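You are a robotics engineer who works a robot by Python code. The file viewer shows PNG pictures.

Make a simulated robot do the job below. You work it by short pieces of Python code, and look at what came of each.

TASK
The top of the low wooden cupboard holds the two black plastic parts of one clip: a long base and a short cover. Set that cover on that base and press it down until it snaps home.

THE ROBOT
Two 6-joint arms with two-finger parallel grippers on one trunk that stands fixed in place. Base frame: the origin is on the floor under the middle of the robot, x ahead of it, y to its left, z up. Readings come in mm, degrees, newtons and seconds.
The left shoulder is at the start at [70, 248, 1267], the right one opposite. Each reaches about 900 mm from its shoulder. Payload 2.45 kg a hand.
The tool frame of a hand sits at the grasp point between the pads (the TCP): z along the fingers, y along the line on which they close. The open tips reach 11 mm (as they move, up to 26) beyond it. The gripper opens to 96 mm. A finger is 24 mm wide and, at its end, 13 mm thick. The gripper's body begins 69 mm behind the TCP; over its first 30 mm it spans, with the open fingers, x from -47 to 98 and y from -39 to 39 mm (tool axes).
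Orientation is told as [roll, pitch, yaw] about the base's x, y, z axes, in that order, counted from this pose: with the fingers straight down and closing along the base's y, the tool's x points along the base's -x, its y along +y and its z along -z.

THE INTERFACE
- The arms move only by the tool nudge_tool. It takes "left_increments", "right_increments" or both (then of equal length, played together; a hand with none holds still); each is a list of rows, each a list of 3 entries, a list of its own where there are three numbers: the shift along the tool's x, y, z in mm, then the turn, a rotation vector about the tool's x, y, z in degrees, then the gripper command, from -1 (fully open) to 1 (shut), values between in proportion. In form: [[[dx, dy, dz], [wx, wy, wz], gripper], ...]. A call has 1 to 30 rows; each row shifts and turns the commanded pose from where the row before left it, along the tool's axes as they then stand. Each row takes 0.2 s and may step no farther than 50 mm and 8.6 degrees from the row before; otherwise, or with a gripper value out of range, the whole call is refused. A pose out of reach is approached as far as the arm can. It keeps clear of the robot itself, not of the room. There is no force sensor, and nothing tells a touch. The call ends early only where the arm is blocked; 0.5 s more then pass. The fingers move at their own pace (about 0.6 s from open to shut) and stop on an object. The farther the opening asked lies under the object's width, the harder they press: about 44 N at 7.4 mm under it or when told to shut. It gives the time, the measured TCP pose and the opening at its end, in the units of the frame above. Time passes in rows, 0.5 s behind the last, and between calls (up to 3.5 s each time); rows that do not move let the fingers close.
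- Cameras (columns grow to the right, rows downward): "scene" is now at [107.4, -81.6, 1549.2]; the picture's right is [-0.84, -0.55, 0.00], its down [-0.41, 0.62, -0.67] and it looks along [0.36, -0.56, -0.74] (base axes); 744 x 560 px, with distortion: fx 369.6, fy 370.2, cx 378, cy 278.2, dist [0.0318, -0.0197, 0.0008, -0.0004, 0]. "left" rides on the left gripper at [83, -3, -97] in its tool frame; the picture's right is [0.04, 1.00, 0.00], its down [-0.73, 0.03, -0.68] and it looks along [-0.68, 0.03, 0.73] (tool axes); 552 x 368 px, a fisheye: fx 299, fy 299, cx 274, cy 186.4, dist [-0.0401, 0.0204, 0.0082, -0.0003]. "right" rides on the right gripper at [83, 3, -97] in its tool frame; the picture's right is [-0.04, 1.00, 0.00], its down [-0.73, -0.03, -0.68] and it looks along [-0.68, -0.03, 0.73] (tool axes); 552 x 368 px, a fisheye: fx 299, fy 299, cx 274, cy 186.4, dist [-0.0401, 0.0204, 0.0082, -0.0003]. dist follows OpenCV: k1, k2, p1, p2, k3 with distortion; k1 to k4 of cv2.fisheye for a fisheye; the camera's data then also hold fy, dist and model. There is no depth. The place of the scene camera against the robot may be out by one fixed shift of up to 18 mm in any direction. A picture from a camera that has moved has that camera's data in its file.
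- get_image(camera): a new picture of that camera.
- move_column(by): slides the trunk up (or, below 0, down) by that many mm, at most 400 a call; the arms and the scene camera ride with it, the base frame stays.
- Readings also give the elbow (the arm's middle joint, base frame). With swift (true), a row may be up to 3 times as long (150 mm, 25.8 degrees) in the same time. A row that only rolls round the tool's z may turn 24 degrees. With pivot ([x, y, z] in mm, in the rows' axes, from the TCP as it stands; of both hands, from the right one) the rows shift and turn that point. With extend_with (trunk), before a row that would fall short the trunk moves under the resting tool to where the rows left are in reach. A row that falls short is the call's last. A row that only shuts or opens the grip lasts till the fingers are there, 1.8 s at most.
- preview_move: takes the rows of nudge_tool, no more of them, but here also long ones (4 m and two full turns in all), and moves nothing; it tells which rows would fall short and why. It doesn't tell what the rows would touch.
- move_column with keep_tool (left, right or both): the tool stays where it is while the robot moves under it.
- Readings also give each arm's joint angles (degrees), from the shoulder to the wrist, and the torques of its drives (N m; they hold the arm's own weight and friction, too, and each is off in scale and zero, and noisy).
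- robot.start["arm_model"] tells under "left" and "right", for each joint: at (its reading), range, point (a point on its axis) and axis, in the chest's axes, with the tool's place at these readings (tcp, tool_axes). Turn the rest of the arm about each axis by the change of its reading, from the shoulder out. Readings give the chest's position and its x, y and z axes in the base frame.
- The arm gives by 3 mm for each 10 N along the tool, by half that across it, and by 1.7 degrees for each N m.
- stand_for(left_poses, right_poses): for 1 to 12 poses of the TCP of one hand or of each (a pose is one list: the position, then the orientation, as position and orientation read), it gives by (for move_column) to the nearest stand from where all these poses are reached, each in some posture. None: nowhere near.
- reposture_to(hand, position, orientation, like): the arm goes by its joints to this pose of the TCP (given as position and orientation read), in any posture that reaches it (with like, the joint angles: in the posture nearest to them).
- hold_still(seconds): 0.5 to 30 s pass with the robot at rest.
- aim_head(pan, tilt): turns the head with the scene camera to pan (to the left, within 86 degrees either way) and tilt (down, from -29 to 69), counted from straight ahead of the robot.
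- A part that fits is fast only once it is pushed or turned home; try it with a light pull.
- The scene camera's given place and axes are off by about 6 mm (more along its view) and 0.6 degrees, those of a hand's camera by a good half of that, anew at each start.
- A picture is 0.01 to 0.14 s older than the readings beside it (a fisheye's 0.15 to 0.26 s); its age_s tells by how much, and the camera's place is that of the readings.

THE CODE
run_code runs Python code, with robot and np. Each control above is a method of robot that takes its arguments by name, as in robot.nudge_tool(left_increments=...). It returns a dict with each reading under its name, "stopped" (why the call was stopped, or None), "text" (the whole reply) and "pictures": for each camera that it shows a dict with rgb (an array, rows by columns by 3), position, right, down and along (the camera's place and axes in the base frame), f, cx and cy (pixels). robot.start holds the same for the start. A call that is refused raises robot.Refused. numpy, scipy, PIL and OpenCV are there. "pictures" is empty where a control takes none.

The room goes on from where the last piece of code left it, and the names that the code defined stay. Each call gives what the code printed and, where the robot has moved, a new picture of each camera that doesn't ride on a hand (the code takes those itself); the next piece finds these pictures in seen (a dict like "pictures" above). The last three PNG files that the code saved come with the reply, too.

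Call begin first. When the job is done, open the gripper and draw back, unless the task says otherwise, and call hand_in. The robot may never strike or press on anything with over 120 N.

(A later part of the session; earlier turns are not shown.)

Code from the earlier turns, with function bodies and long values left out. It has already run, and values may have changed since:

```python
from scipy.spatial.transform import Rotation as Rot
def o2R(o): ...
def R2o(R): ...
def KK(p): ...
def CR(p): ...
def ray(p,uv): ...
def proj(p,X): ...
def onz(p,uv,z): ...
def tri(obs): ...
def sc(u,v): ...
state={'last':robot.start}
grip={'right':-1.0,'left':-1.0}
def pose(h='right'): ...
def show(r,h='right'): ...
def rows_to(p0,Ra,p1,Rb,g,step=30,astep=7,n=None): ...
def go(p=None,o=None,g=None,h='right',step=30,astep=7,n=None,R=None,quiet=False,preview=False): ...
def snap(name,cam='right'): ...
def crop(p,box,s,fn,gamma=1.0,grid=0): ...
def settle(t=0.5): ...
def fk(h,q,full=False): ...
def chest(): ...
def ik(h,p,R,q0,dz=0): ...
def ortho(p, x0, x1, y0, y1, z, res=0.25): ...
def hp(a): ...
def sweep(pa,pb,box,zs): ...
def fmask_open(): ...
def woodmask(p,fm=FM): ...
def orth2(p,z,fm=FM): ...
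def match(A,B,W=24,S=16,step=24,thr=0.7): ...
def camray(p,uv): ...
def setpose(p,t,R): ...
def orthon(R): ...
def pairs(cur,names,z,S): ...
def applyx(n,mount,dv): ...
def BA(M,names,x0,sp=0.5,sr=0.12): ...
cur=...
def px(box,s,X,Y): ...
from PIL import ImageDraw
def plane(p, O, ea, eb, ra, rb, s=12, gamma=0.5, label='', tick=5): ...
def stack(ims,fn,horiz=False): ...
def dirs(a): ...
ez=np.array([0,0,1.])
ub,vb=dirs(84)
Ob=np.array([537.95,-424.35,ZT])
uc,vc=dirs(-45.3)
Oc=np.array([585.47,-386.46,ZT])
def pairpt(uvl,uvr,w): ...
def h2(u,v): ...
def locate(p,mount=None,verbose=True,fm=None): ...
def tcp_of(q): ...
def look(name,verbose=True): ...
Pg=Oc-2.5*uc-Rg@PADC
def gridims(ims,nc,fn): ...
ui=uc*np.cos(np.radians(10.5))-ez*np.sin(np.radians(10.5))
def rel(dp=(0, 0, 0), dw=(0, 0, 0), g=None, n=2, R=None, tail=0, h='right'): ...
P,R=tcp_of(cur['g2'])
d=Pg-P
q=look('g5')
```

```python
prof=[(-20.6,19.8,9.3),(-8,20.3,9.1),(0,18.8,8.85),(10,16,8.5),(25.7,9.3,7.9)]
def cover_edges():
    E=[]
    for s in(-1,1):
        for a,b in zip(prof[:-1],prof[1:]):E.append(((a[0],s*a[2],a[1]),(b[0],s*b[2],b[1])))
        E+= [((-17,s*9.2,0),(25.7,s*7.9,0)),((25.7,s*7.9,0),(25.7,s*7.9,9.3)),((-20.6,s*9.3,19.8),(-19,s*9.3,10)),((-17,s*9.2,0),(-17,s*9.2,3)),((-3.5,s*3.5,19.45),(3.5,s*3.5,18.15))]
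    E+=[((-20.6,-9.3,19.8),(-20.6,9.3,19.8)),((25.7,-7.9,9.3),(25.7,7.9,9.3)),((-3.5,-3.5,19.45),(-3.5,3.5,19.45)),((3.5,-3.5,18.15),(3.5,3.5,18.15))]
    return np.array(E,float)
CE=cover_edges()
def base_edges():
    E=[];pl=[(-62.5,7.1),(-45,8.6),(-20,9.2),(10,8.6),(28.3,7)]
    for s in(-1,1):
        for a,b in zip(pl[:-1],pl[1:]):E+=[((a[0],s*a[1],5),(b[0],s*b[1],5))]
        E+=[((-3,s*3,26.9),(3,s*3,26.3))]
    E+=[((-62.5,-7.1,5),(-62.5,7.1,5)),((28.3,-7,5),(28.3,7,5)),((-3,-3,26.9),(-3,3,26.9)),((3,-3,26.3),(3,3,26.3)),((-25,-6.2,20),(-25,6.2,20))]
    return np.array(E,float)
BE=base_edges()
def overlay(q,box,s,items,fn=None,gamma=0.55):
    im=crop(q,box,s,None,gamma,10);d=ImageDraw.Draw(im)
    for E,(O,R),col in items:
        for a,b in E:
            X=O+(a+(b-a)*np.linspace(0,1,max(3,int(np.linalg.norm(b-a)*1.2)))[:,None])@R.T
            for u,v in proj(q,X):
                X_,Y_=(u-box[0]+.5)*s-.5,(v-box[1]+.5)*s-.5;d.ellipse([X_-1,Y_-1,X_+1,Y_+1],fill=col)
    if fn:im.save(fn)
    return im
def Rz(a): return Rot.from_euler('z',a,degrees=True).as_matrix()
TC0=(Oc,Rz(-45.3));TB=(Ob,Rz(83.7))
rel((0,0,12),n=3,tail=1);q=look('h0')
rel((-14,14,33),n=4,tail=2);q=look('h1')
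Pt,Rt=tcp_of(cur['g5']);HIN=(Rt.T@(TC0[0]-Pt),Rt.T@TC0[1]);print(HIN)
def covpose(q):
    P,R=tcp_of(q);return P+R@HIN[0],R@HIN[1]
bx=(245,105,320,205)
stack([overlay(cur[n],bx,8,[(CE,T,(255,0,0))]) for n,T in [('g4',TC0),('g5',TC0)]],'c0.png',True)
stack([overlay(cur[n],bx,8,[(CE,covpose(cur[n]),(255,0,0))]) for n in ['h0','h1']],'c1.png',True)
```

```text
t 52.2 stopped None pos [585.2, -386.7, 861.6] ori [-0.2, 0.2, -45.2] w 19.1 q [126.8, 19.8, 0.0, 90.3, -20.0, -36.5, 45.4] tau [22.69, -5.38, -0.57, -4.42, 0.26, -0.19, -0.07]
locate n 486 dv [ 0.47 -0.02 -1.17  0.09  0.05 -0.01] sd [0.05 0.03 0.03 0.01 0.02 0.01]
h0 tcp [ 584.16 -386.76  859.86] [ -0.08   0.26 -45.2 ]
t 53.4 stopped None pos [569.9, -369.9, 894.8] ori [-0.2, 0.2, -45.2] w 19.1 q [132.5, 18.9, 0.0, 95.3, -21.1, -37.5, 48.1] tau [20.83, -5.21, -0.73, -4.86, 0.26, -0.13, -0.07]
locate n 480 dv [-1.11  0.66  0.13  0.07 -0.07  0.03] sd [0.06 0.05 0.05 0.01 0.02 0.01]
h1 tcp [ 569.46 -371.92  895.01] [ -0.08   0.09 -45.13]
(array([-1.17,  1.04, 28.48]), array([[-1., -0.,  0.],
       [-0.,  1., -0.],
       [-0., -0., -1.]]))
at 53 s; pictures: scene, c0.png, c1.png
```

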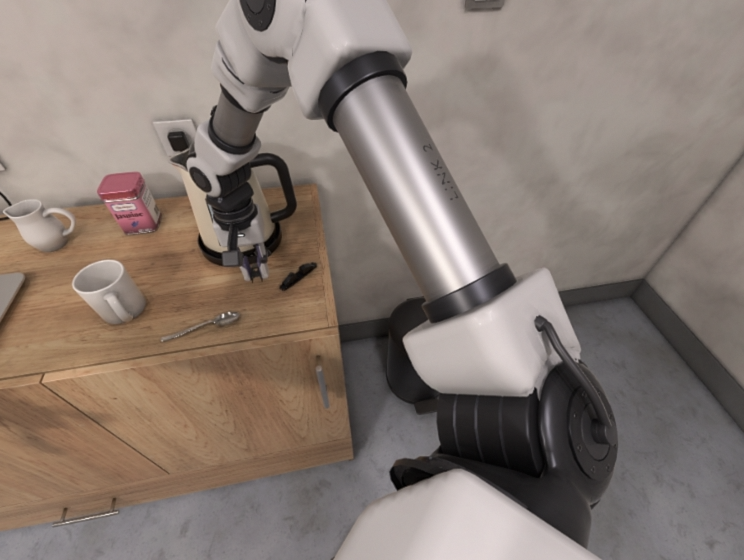

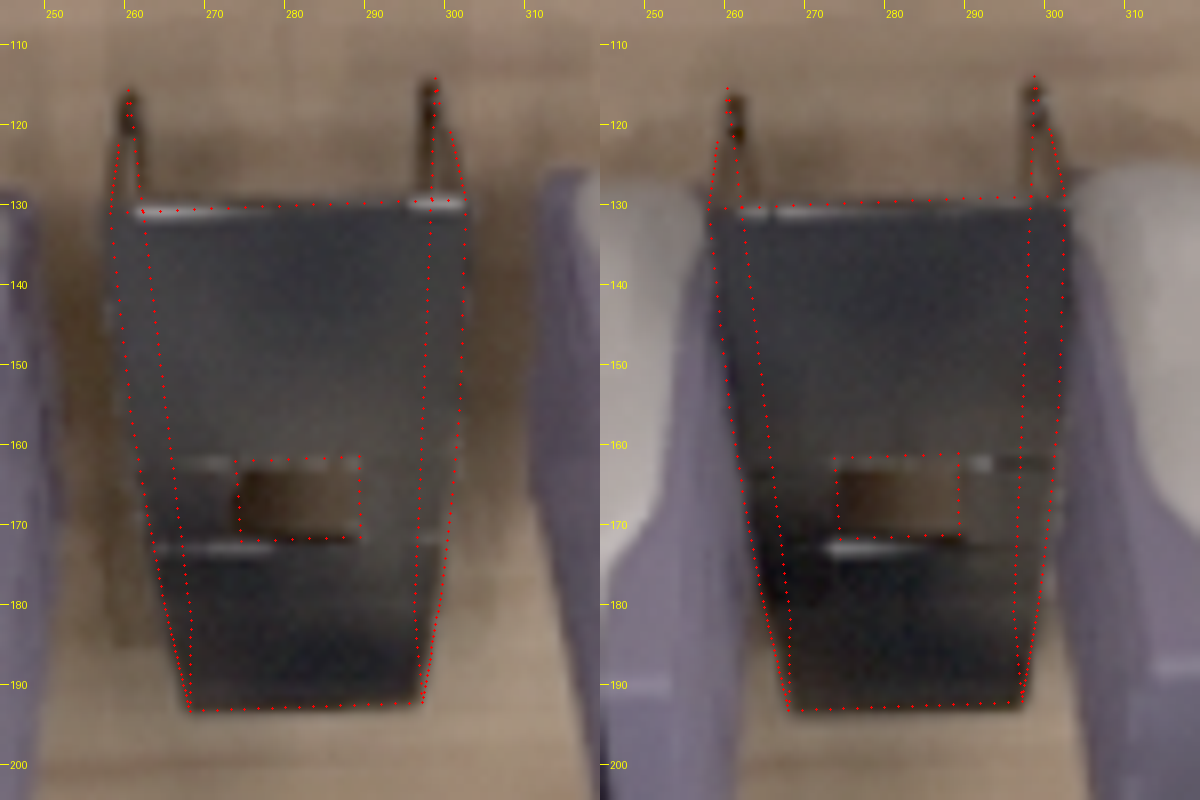

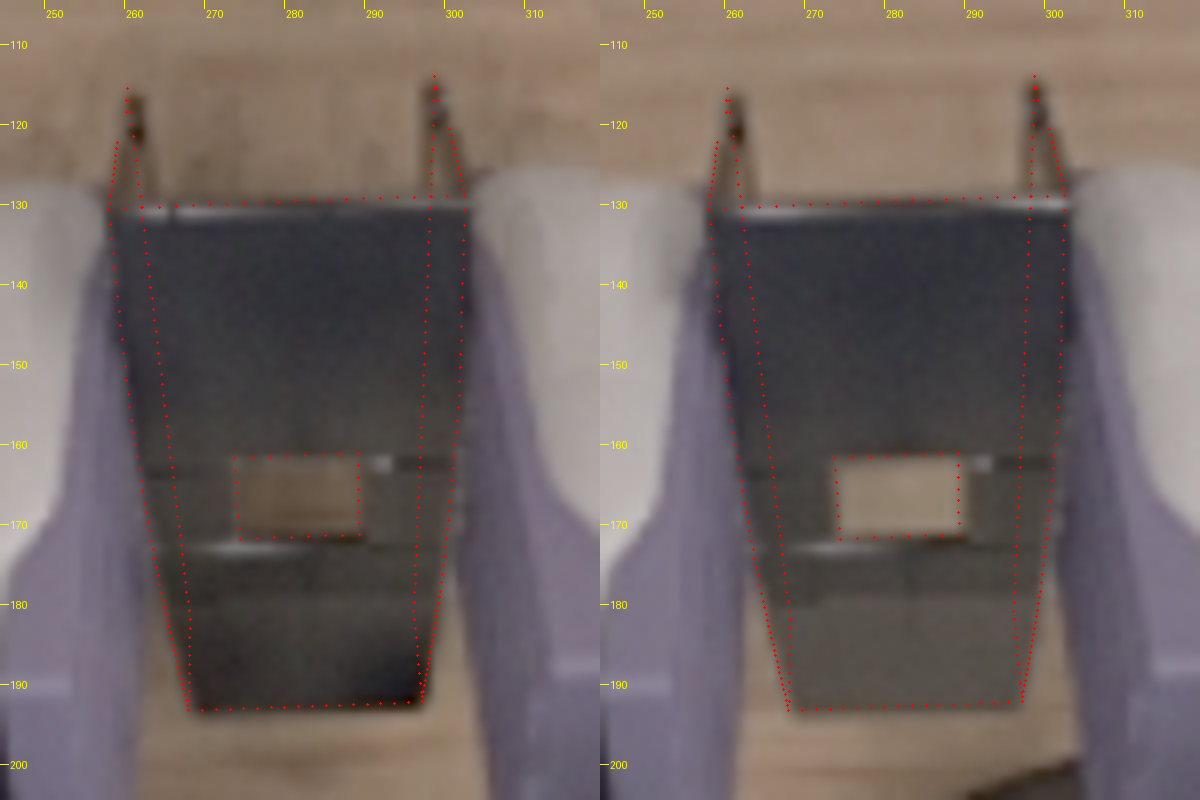

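```python
HIN=(HIN[0]+[-0.25,0.2,0],HIN[1])
def tcp_for(O,Rw):
    R=Rw@HIN[1].T;return O-R@HIN[0],R
Pp,Rp=tcp_for(Ob+ez*5,TB[1]);print(Pp,R2o(Rp))
go([535,-410,898],[0,0,0],step=15,astep=6)
go(Pp+[0,0,42],R=Rp,step=15,astep=6);settle();q=look('i0')
overlay(q,(0,0,552,368),2,[],'c0.png')
overlay(q,(225,20,335,205),6,[(CE,covpose(q),(255,0,0)),(BE,TB,(0,255,0))],'c1.png')
```

```text
[ 538.99 -425.79  855.4 ] [-0.1   0.2  83.81]
t 55.4 stopped None pos [535.1, -412.5, 898.3] ori [-0.2, 0.0, -0.1] w 19.1 q [136.9, 27.7, 0.0, 100.8, -34.3, -37.4, 8.7] tau [18.71, -7.93, -0.69, -4.37, 0.17, -0.13, 0.01]
t 58.7 stopped None pos [538.6, -424.7, 896.3] ori [-0.1, 0.1, 83.5] w 19.1 q [136.4, 29.4, 0.0, 99.0, -34.9, -38.5, -76.3] tau [19.42, -7.72, -0.88, -3.88, 0.02, -0.13, 0.0]
locate n 240 dv [ 0.43 -1.21  1.   -0.1  -0.09  0.05] sd [0.11 0.1  0.07 0.03 0.03 0.01]
i0 tcp [ 540.26 -424.26  896.59] [-0.19  0.22 83.48]
at 59 s; pictures: scene, c0.png, c1.png
```

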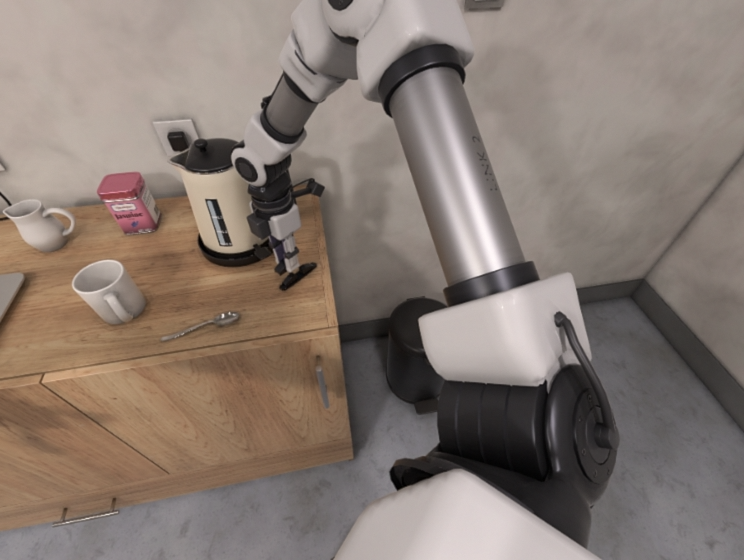

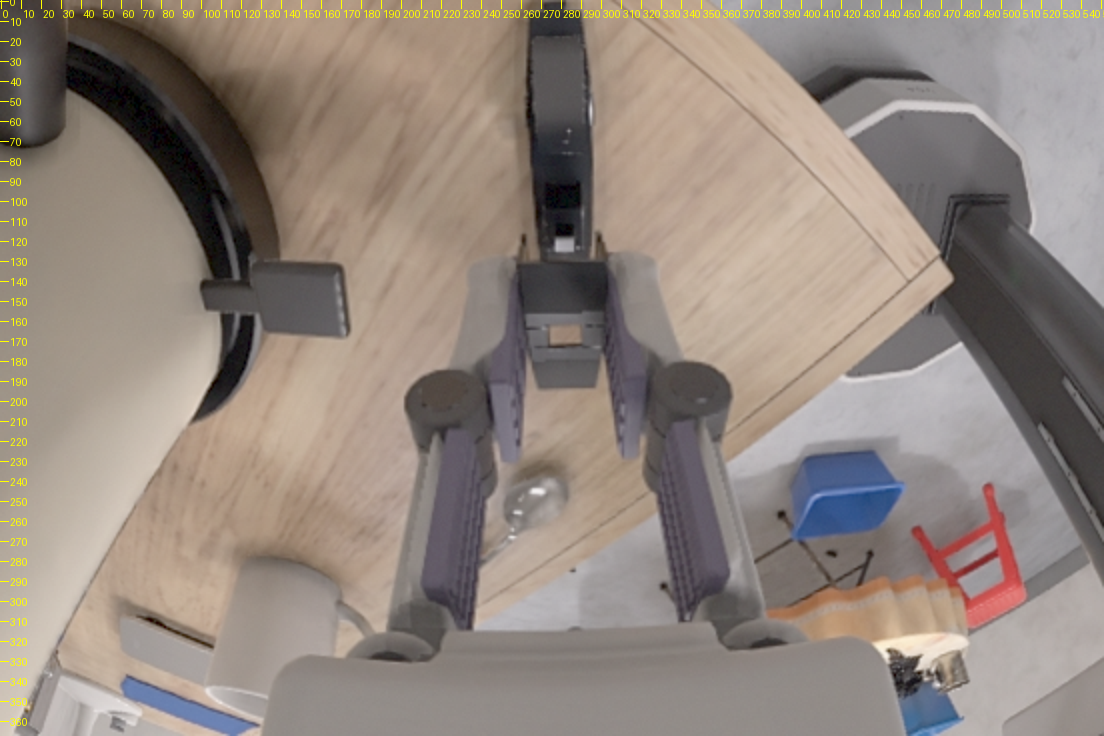

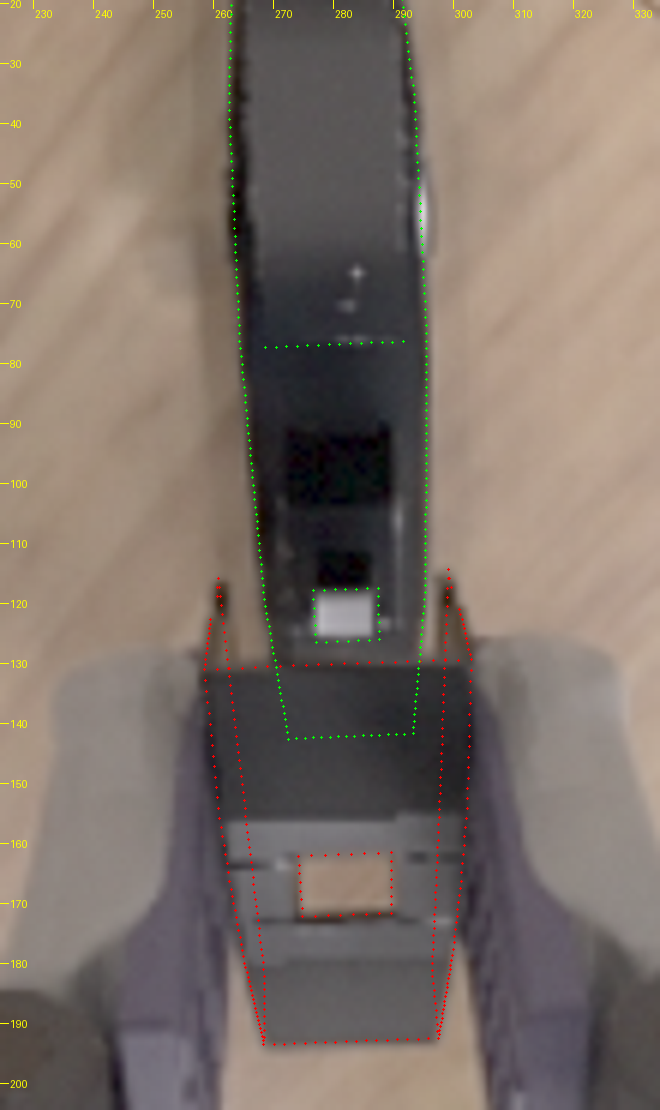

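```python
def err(q,pr=True):
    O,R=covpose(q);e=TB[1].T@(O-TB[0]-ez*5);w=Rot.from_matrix(TB[1].T@R).as_rotvec(degrees=True)
    hole=TB[1].T@(O+R@[0,0,18.8]-TB[0])
    if pr:print('  err u,v,h',e,'rot',w,'hole uv',hole[:2])
    return np.r_[hole[:2],e[2]],w
def step_to(h,name,gain=1.0,rot=True,n=2,lat=True):
    q=cur[state['q']];e,w=err(q,False)
    dp=TB[1]@np.array([-e[0]*gain*lat,-e[1]*gain*lat,h-e[2]]);dw=-TB[1]@w*(gain if rot else 0)
    P,R=tcp_of(q);O,Rw=covpose(q);lever=P-(O+Rw@[0,0,18.8])
    dp=dp+np.cross(np.radians(dw),lever)
    print('cmd',TB[1].T@dp,TB[1].T@dw)
    rel(dp,dw,n=n,R=R,tail=2);q=look(name,False);state['q']=name;err(q);return q
state['q']='i0';err(cur['i0'])
q=step_to(28,'i1',n=3)
q=step_to(23,'i2')
overlay(q,(225,20,335,205),6,[(CE,covpose(q),(255,0,0)),(BE,TB,(0,255,0))],'c1.png')
```

```text
err u,v,h [ 1.66 -1.15 41.19] rot [-0.09  0.01 -0.32] hole uv [ 1.66 -1.12]
cmd [ -1.66   1.09 -13.19] [ 0.09 -0.01  0.32]
t 60.2 stopped None pos [539.1, -426.3, 882.3] ori [0.0, 0.1, 84.0] w 19.1 q [134.6, 29.6, 0.0, 98.7, -35.1, -37.0, -76.7] tau [20.11, -7.43, -0.75, -3.84, 0.04, 0.02, 0.0]
i1 tcp [ 540.06 -425.22  882.73] [-0.08  0.15 84.01]
  err u,v,h [ 0.7  -0.99 27.33] rot [ 0.02 -0.05  0.2 ] hole uv [ 0.69 -1.  ]
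cmd [-0.68  1.01 -4.33] [-0.02  0.05 -0.2 ]
t 61.4 stopped None pos [537.6, -426.2, 878.0] ori [-0.1, 0.1, 84.0] w 19.1 q [134.2, 29.6, 0.0, 98.9, -35.6, -36.4, -76.4] tau [20.09, -7.6, -0.58, -4.06, 0.07, -0.04, -0.03]
i2 tcp [ 539.35 -425.77  878.51] [-0.13  0.2  84.02]
  err u,v,h [ 0.05 -0.37 23.11] rot [-0.03 -0.01  0.21] hole uv [ 0.05 -0.36]
at 61 s; pictures: scene, c1.png
```

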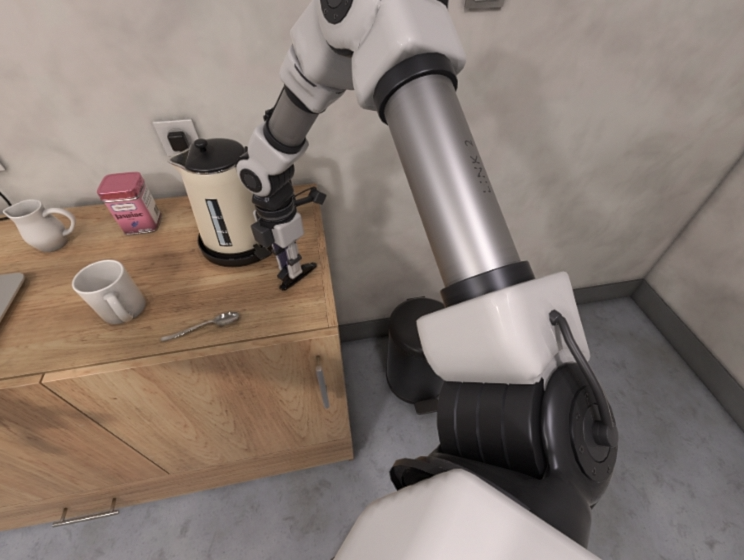

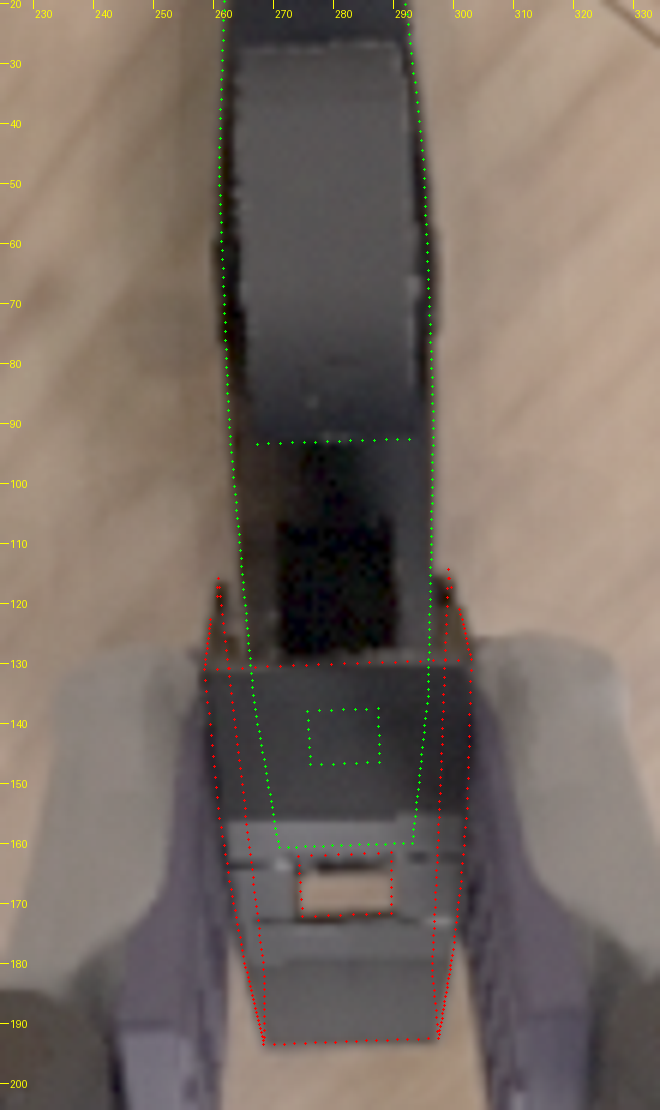

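```python
q=step_to(18,'i3',rot=False)
q=step_to(13,'i4',rot=False)
q=step_to(9,'i5',rot=False)
stack([overlay(cur[n],(235,40,325,205),6,[(CE,covpose(cur[n]),(255,0,0)),(BE,TB,(0,255,0))]) for n in ['i4','i5']],'c1.png',True)
```

```text
cmd [-0.05  0.36 -5.11] [0. 0. 0.]
t 62.3 stopped None pos [536.2, -426.6, 873.4] ori [-0.1, 0.1, 84.0] w 19.1 q [133.6, 29.7, 0.0, 99.0, -35.8, -35.7, -76.2] tau [20.29, -6.87, -0.9, -3.67, 0.11, -0.1, 0.02]
i3 tcp [ 538.28 -425.56  873.12] [-0.17  0.21 84.02]
  err u,v,h [ 0.14  0.7  17.71] rot [-0.07  0.01  0.22] hole uv [0.14 0.72]
cmd [-0.14 -0.72 -4.71] [0. 0. 0.]
t 63.2 stopped None pos [537.4, -427.3, 867.5] ori [-0.1, 0.1, 84.0] w 19.1 q [132.9, 29.6, 0.0, 98.7, -35.6, -35.2, -76.4] tau [19.58, -7.58, -0.72, -4.23, 0.2, -0.13, -0.09]
i4 tcp [ 538.8  -425.86  867.64] [-0.07  0.16 84.03]
  err u,v,h [-0.08  0.2  12.24] rot [ 0.03 -0.04  0.22] hole uv [-0.09  0.19]
cmd [ 0.09 -0.19 -3.24] [0. 0. 0.]
t 64.1 stopped None pos [537.7, -427.4, 865.3] ori [-0.1, 0.1, 84.0] w 19.1 q [132.5, 29.7, 0.0, 98.6, -35.7, -35.0, -76.4] tau [20.18, -7.31, -0.59, -4.42, 0.14, -0.09, -0.04]
i5 tcp [ 538.98 -426.56  865.57] [-0.08  0.19 84.04]
  err u,v,h [-0.77 -0.06 10.17] rot [ 0.02 -0.01  0.23] hole uv [-0.77 -0.07]
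at 64 s; pictures: scene, c1.png
```

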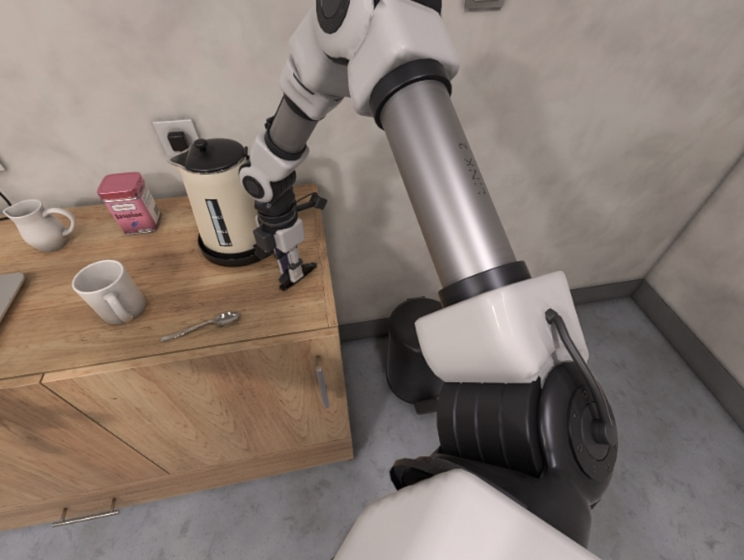

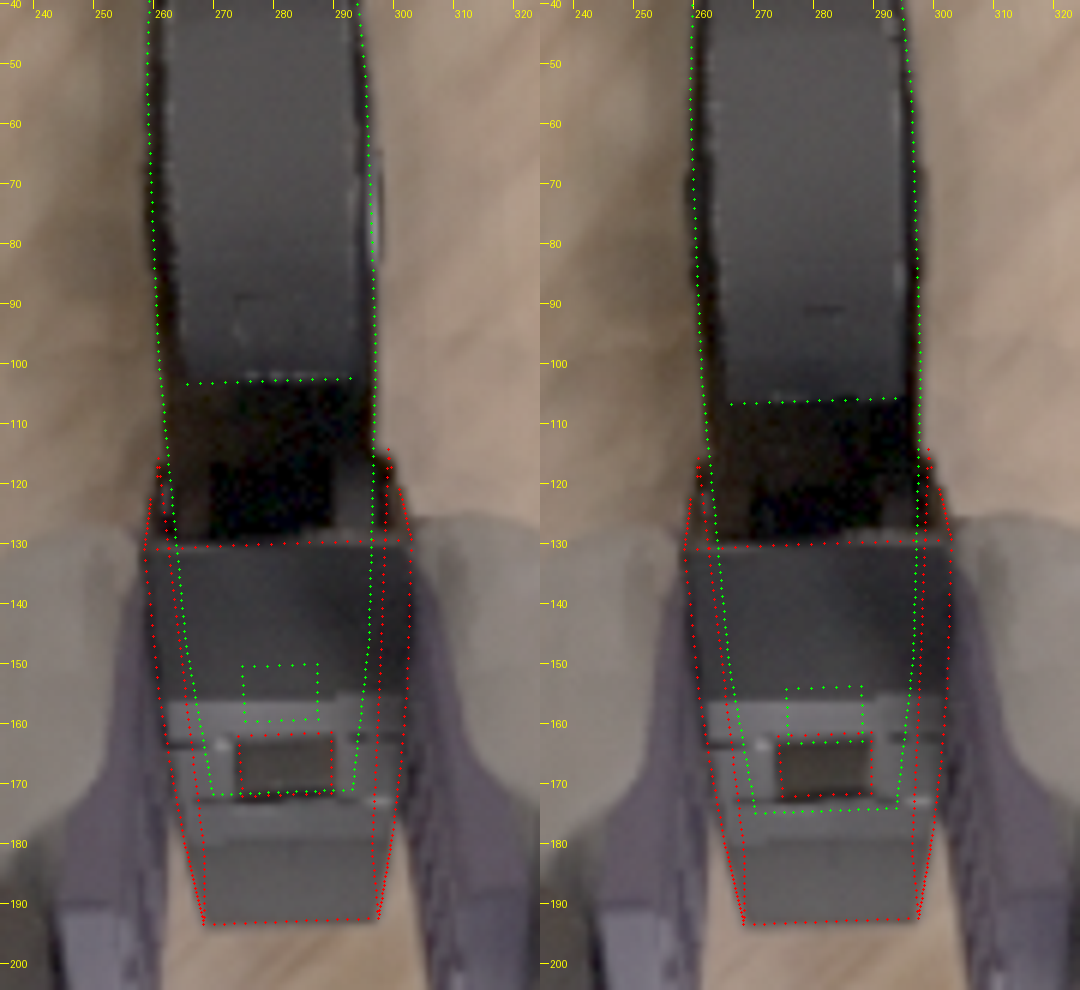

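```python
q=step_to(7,'i6',rot=False)
for k in range(4):
    e,w=err(q,False)
    if max(abs(e[0]),abs(e[1]))<0.25: break
    q=step_to(6.3,f'i7{k}',rot=False,gain=0.8,n=1)
stack([overlay(q,(235,40,325,205),6,[(CE,covpose(q),(255,0,0)),(BE,TB,(0,255,0))]),overlay(q,(235,40,325,205),6,[])],'c1.png',True)
```

```text
cmd [ 0.77  0.07 -3.17] [0. 0. 0.]
t 65.0 stopped None pos [538.0, -426.8, 861.6] ori [-0.1, 0.1, 84.0] w 19.1 q [131.9, 29.4, 0.0, 98.4, -35.3, -34.5, -76.5] tau [20.42, -7.08, -0.83, -3.94, 0.13, -0.07, 0.0]
i6 tcp [ 539.9  -425.27  861.63] [-0.07  0.19 84.01]
  err u,v,h [ 0.62 -0.83  6.23] rot [ 0.03 -0.01  0.2 ] hole uv [ 0.62 -0.84]
cmd [-0.49  0.67  0.07] [0. 0. 0.]
t 66.2 stopped None pos [538.7, -427.5, 861.8] ori [-0.1, 0.1, 84.0] w 19.1 q [132.0, 29.5, 0.0, 98.5, -35.6, -34.5, -76.4] tau [19.32, -7.24, -0.68, -3.86, 0.14, -0.09, -0.01]
i70 tcp [ 539.09 -425.5   862.17] [-0.1   0.18 84.01]
  err u,v,h [ 0.31 -0.07  6.77] rot [-0.   -0.02  0.21] hole uv [ 0.3  -0.07]
cmd [-0.24  0.06 -0.47] [0. 0. 0.]
t 66.9 stopped None pos [538.7, -427.5, 861.7] ori [-0.1, 0.1, 84.0] w 19.1 q [132.0, 29.5, 0.0, 98.5, -35.6, -34.5, -76.4] tau [19.63, -7.44, -0.52, -4.12, 0.08, -0.12, -0.05]
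i71 tcp [ 539.09 -426.03  861.85] [-0.1   0.17 84.02]
  err u,v,h [-0.22 -0.13  6.45] rot [-0.   -0.03  0.21] hole uv [-0.23 -0.12]
at 67 s; pictures: scene, c1.png
```

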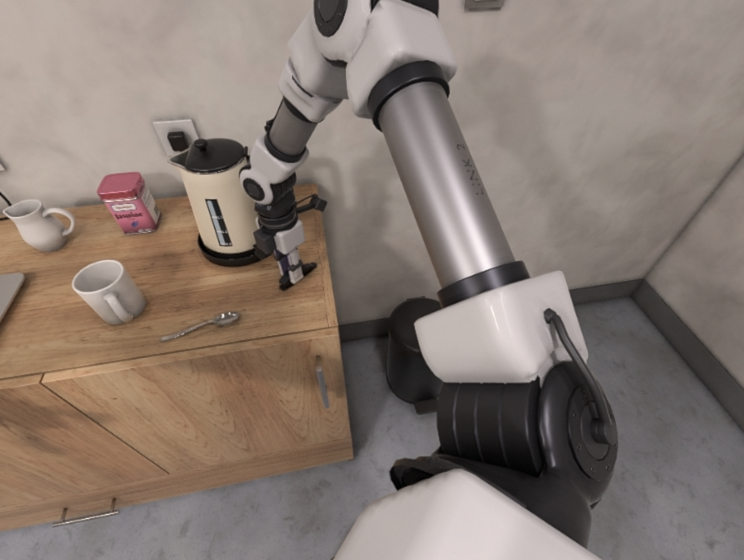

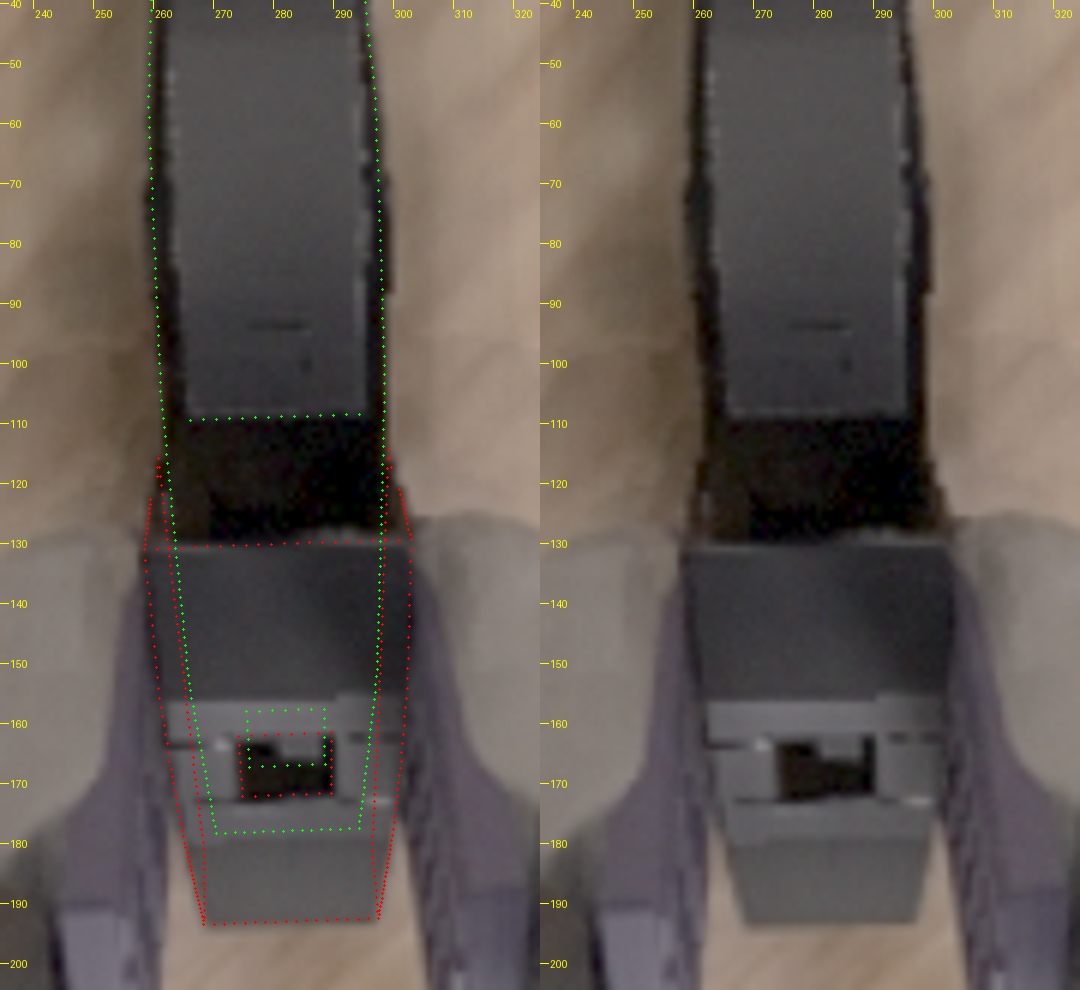

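```python
def view(fn='c1.png'):
    q=cur[state['q']]
    stack([overlay(q,(235,40,325,205),6,[(CE,covpose(q),(255,0,0)),(BE,TB,(0,255,0))]),overlay(q,(235,40,325,205),6,[])],fn,True)
q=step_to(4.6,'j0',rot=False,gain=0.5,n=2);view('c0.png')
q=step_to(2.8,'j1',rot=False,gain=0.6,n=2);view()
```

```text
cmd [ 0.12  0.06 -1.85] [0. 0. 0.]
t 67.8 stopped None pos [537.0, -427.2, 859.3] ori [-0.1, 0.1, 84.0] w 19.1 q [131.8, 29.6, 0.0, 98.7, -35.8, -34.2, -76.2] tau [19.77, -7.66, -0.68, -3.92, 0.21, -0.13, -0.04]
j0 tcp [ 538.4  -425.83  860.06] [-0.15  0.19 84.03]
  err u,v,h [-0.11  0.56  4.66] rot [-0.05 -0.01  0.22] hole uv [-0.11  0.58]
cmd [ 0.07 -0.35 -1.86] [0. 0. 0.]
t 68.8 stopped None pos [536.6, -426.1, 858.8] ori [-0.1, 0.1, 84.0] w 19.1 q [131.6, 29.4, 0.0, 98.6, -35.7, -34.0, -76.3] tau [19.52, -7.12, -0.66, -3.95, 0.08, 0.02, -0.02]
j1 tcp [ 539.41 -425.7   858.45] [-0.03  0.13 84.04]
  err u,v,h [ 0.17 -0.37  3.05] rot [ 0.07 -0.08  0.24] hole uv [ 0.14 -0.39]
at 69 s; pictures: scene, c0.png, c1.png
```

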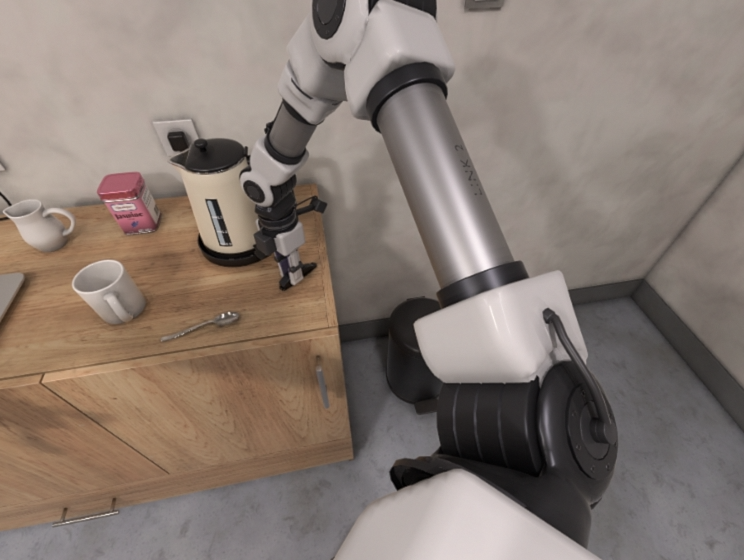

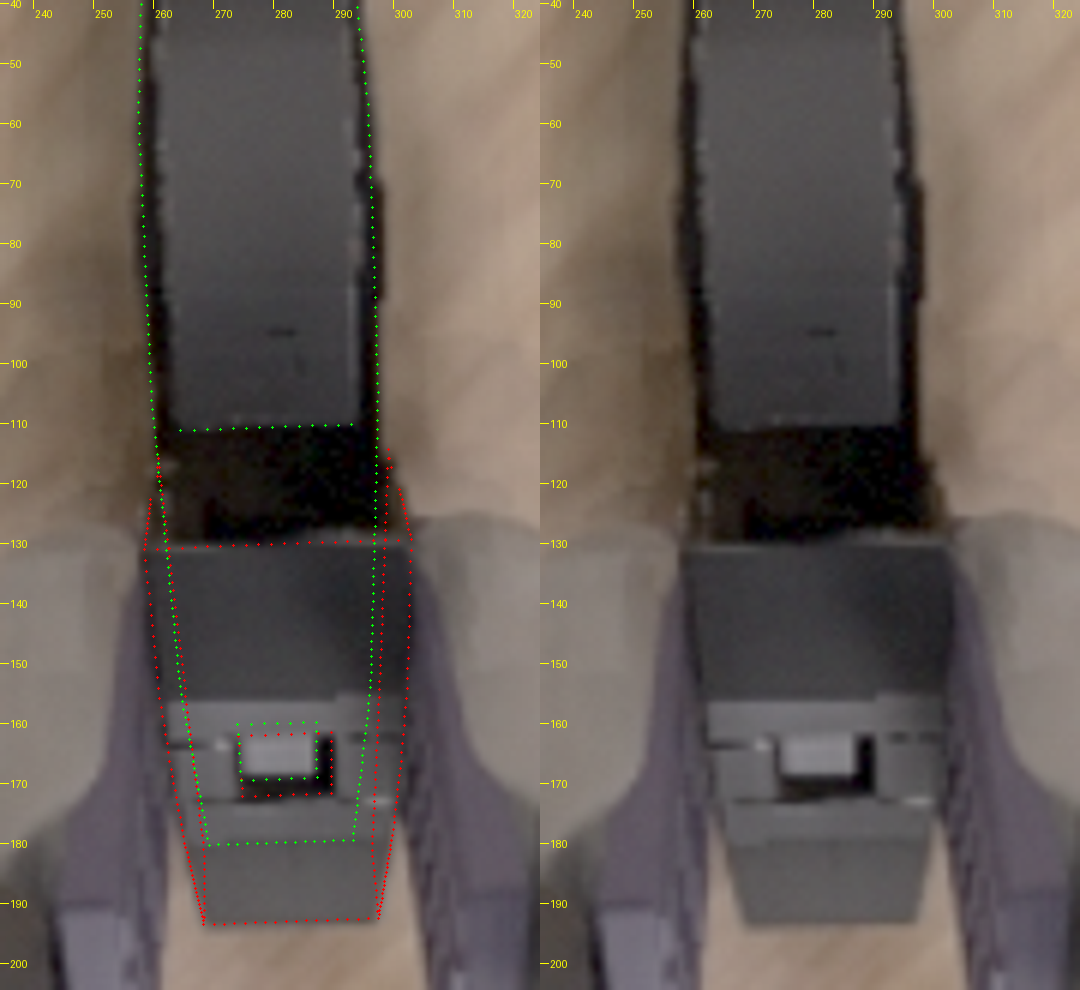

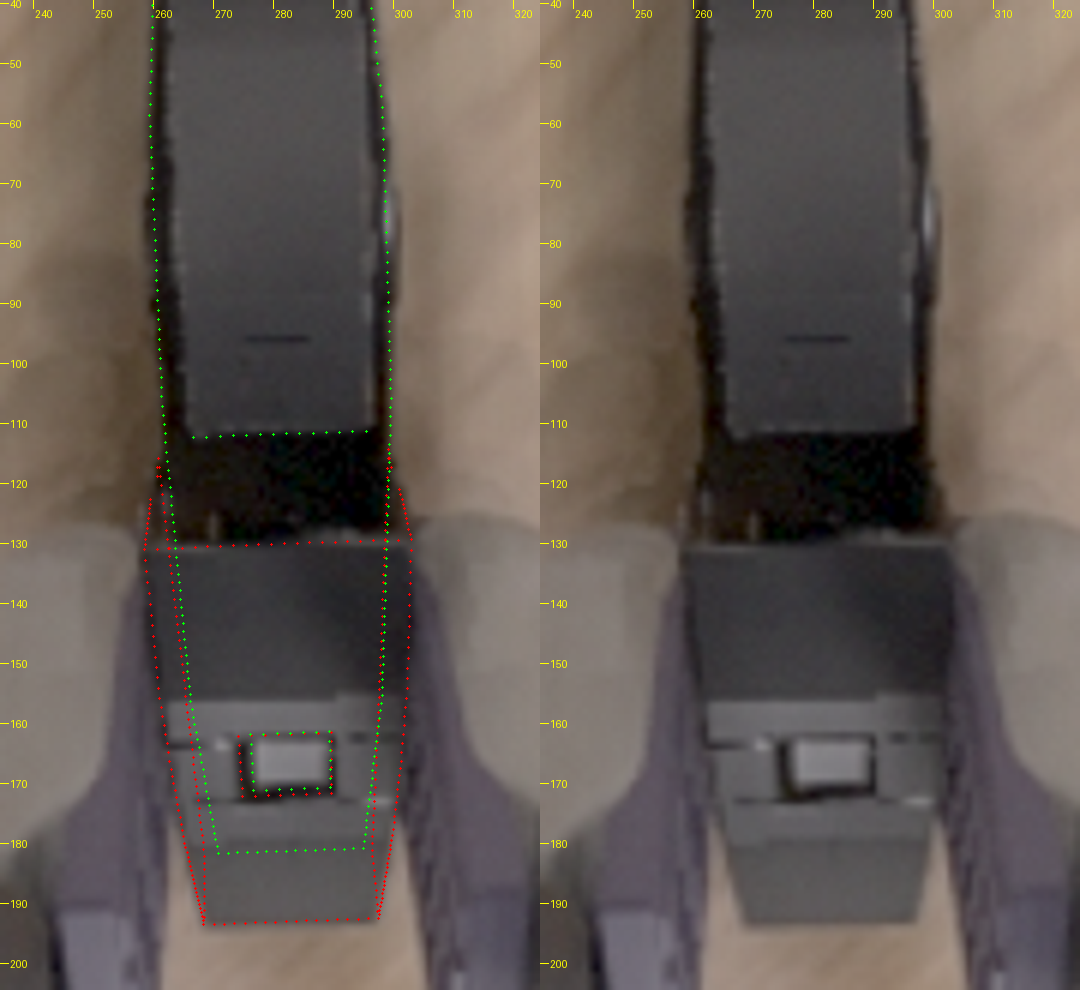

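```python
def down(dz,name,du=0,dv=0,n=2,tail=2,g=None):
    rel(TB[1]@np.array([du,dv,-dz]),n=n,tail=tail,g=g,R=tcp_of(cur[state['q']])[1]);q=look(name,False);state['q']=name;err(q);return q
down(2,'j2',dv=0.15);view('c0.png')
down(2,'j3');view()
```

```text
t 69.6 stopped None pos [536.8, -426.6, 855.9] ori [-0.1, 0.1, 84.0] w 19.1 q [131.3, 29.5, 0.0, 98.5, -35.7, -33.9, -76.3] tau [18.35, -6.93, -0.59, -3.25, 0.19, -0.1, -0.07]
j2 tcp [ 538.91 -425.74  857.15] [-0.15  0.2  84.01]
  err u,v,h [0.04 0.06 1.74] rot [-0.05 -0.    0.21] hole uv [0.04 0.07]
t 70.5 stopped None pos [537.9, -427.0, 856.4] ori [-0.1, 0.1, 84.0] w 19.1 q [131.2, 29.3, 0.0, 98.4, -35.4, -33.9, -76.4] tau [17.21, -6.37, -0.75, -3.25, -0.02, -0.09, -0.01]
j3 tcp [ 538.94 -424.97  857.02] [-0.17  0.27 84.01]
  err u,v,h [0.77 0.11 1.61] rot [-0.07  0.07  0.2 ] hole uv [0.79 0.13]
at 71 s; pictures: scene, c0.png, c1.png
```

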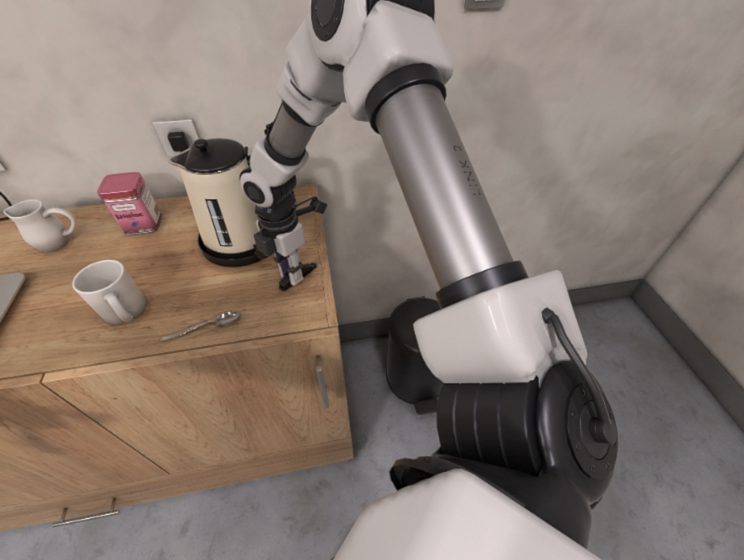

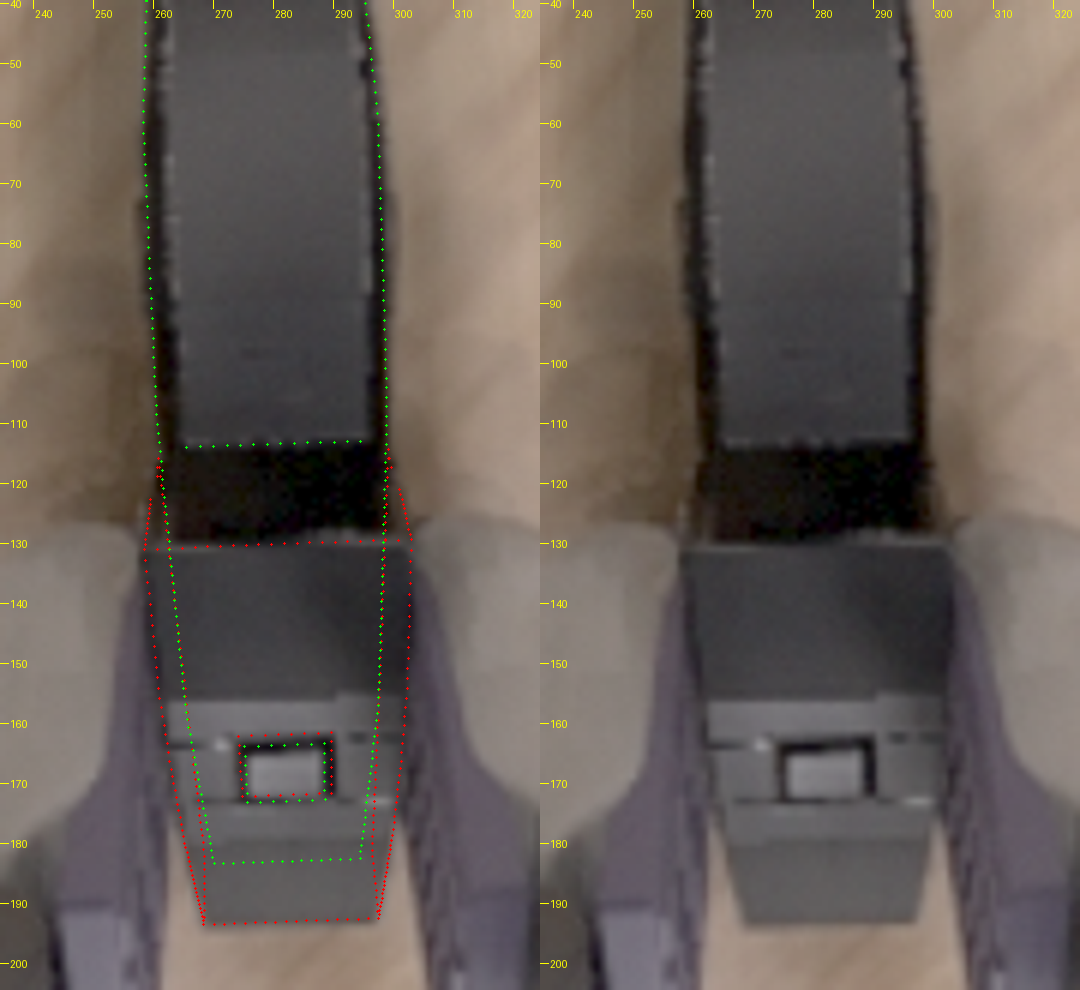

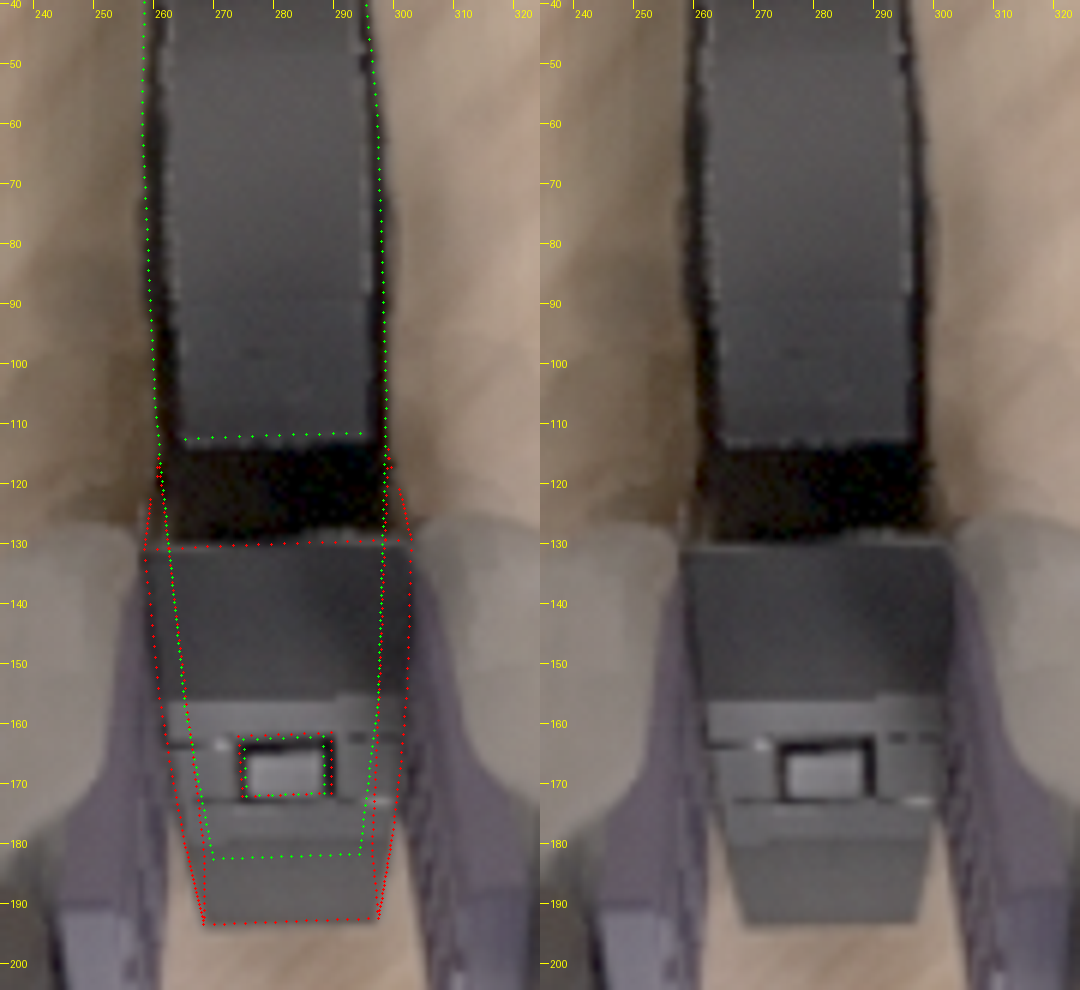

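```python
down(3,'k0',n=3);view('c0.png')
down(3,'k1',n=3);view()
```

```text
t 71.8 stopped None pos [538.0, -426.8, 856.1] ori [-0.1, 0.3, 84.0] w 19.1 q [131.0, 29.2, 0.0, 98.2, -35.4, -33.8, -76.4] tau [13.73, -5.89, -0.65, -2.06, 0.1, 0.1, 0.02]
k0 tcp [ 538.98 -424.89  856.76] [-0.21  0.32 83.99]
  err u,v,h [0.83 0.05 1.35] rot [-0.12  0.12  0.18] hole uv [0.87 0.09]
t 72.9 stopped None pos [537.8, -426.8, 855.9] ori [-0.4, 0.6, 84.0] w 19.1 q [130.9, 29.2, 0.0, 98.3, -35.9, -33.6, -76.0] tau [10.16, -4.99, -0.73, -0.65, 0.19, -0.15, -0.04]
k1 tcp [ 538.91 -424.82  856.54] [-0.39  0.56 84.02]
  err u,v,h [0.77 0.04 1.12] rot [-0.29  0.36  0.21] hole uv [0.89 0.14]
at 73 s; pictures: scene, c0.png, c1.png
```

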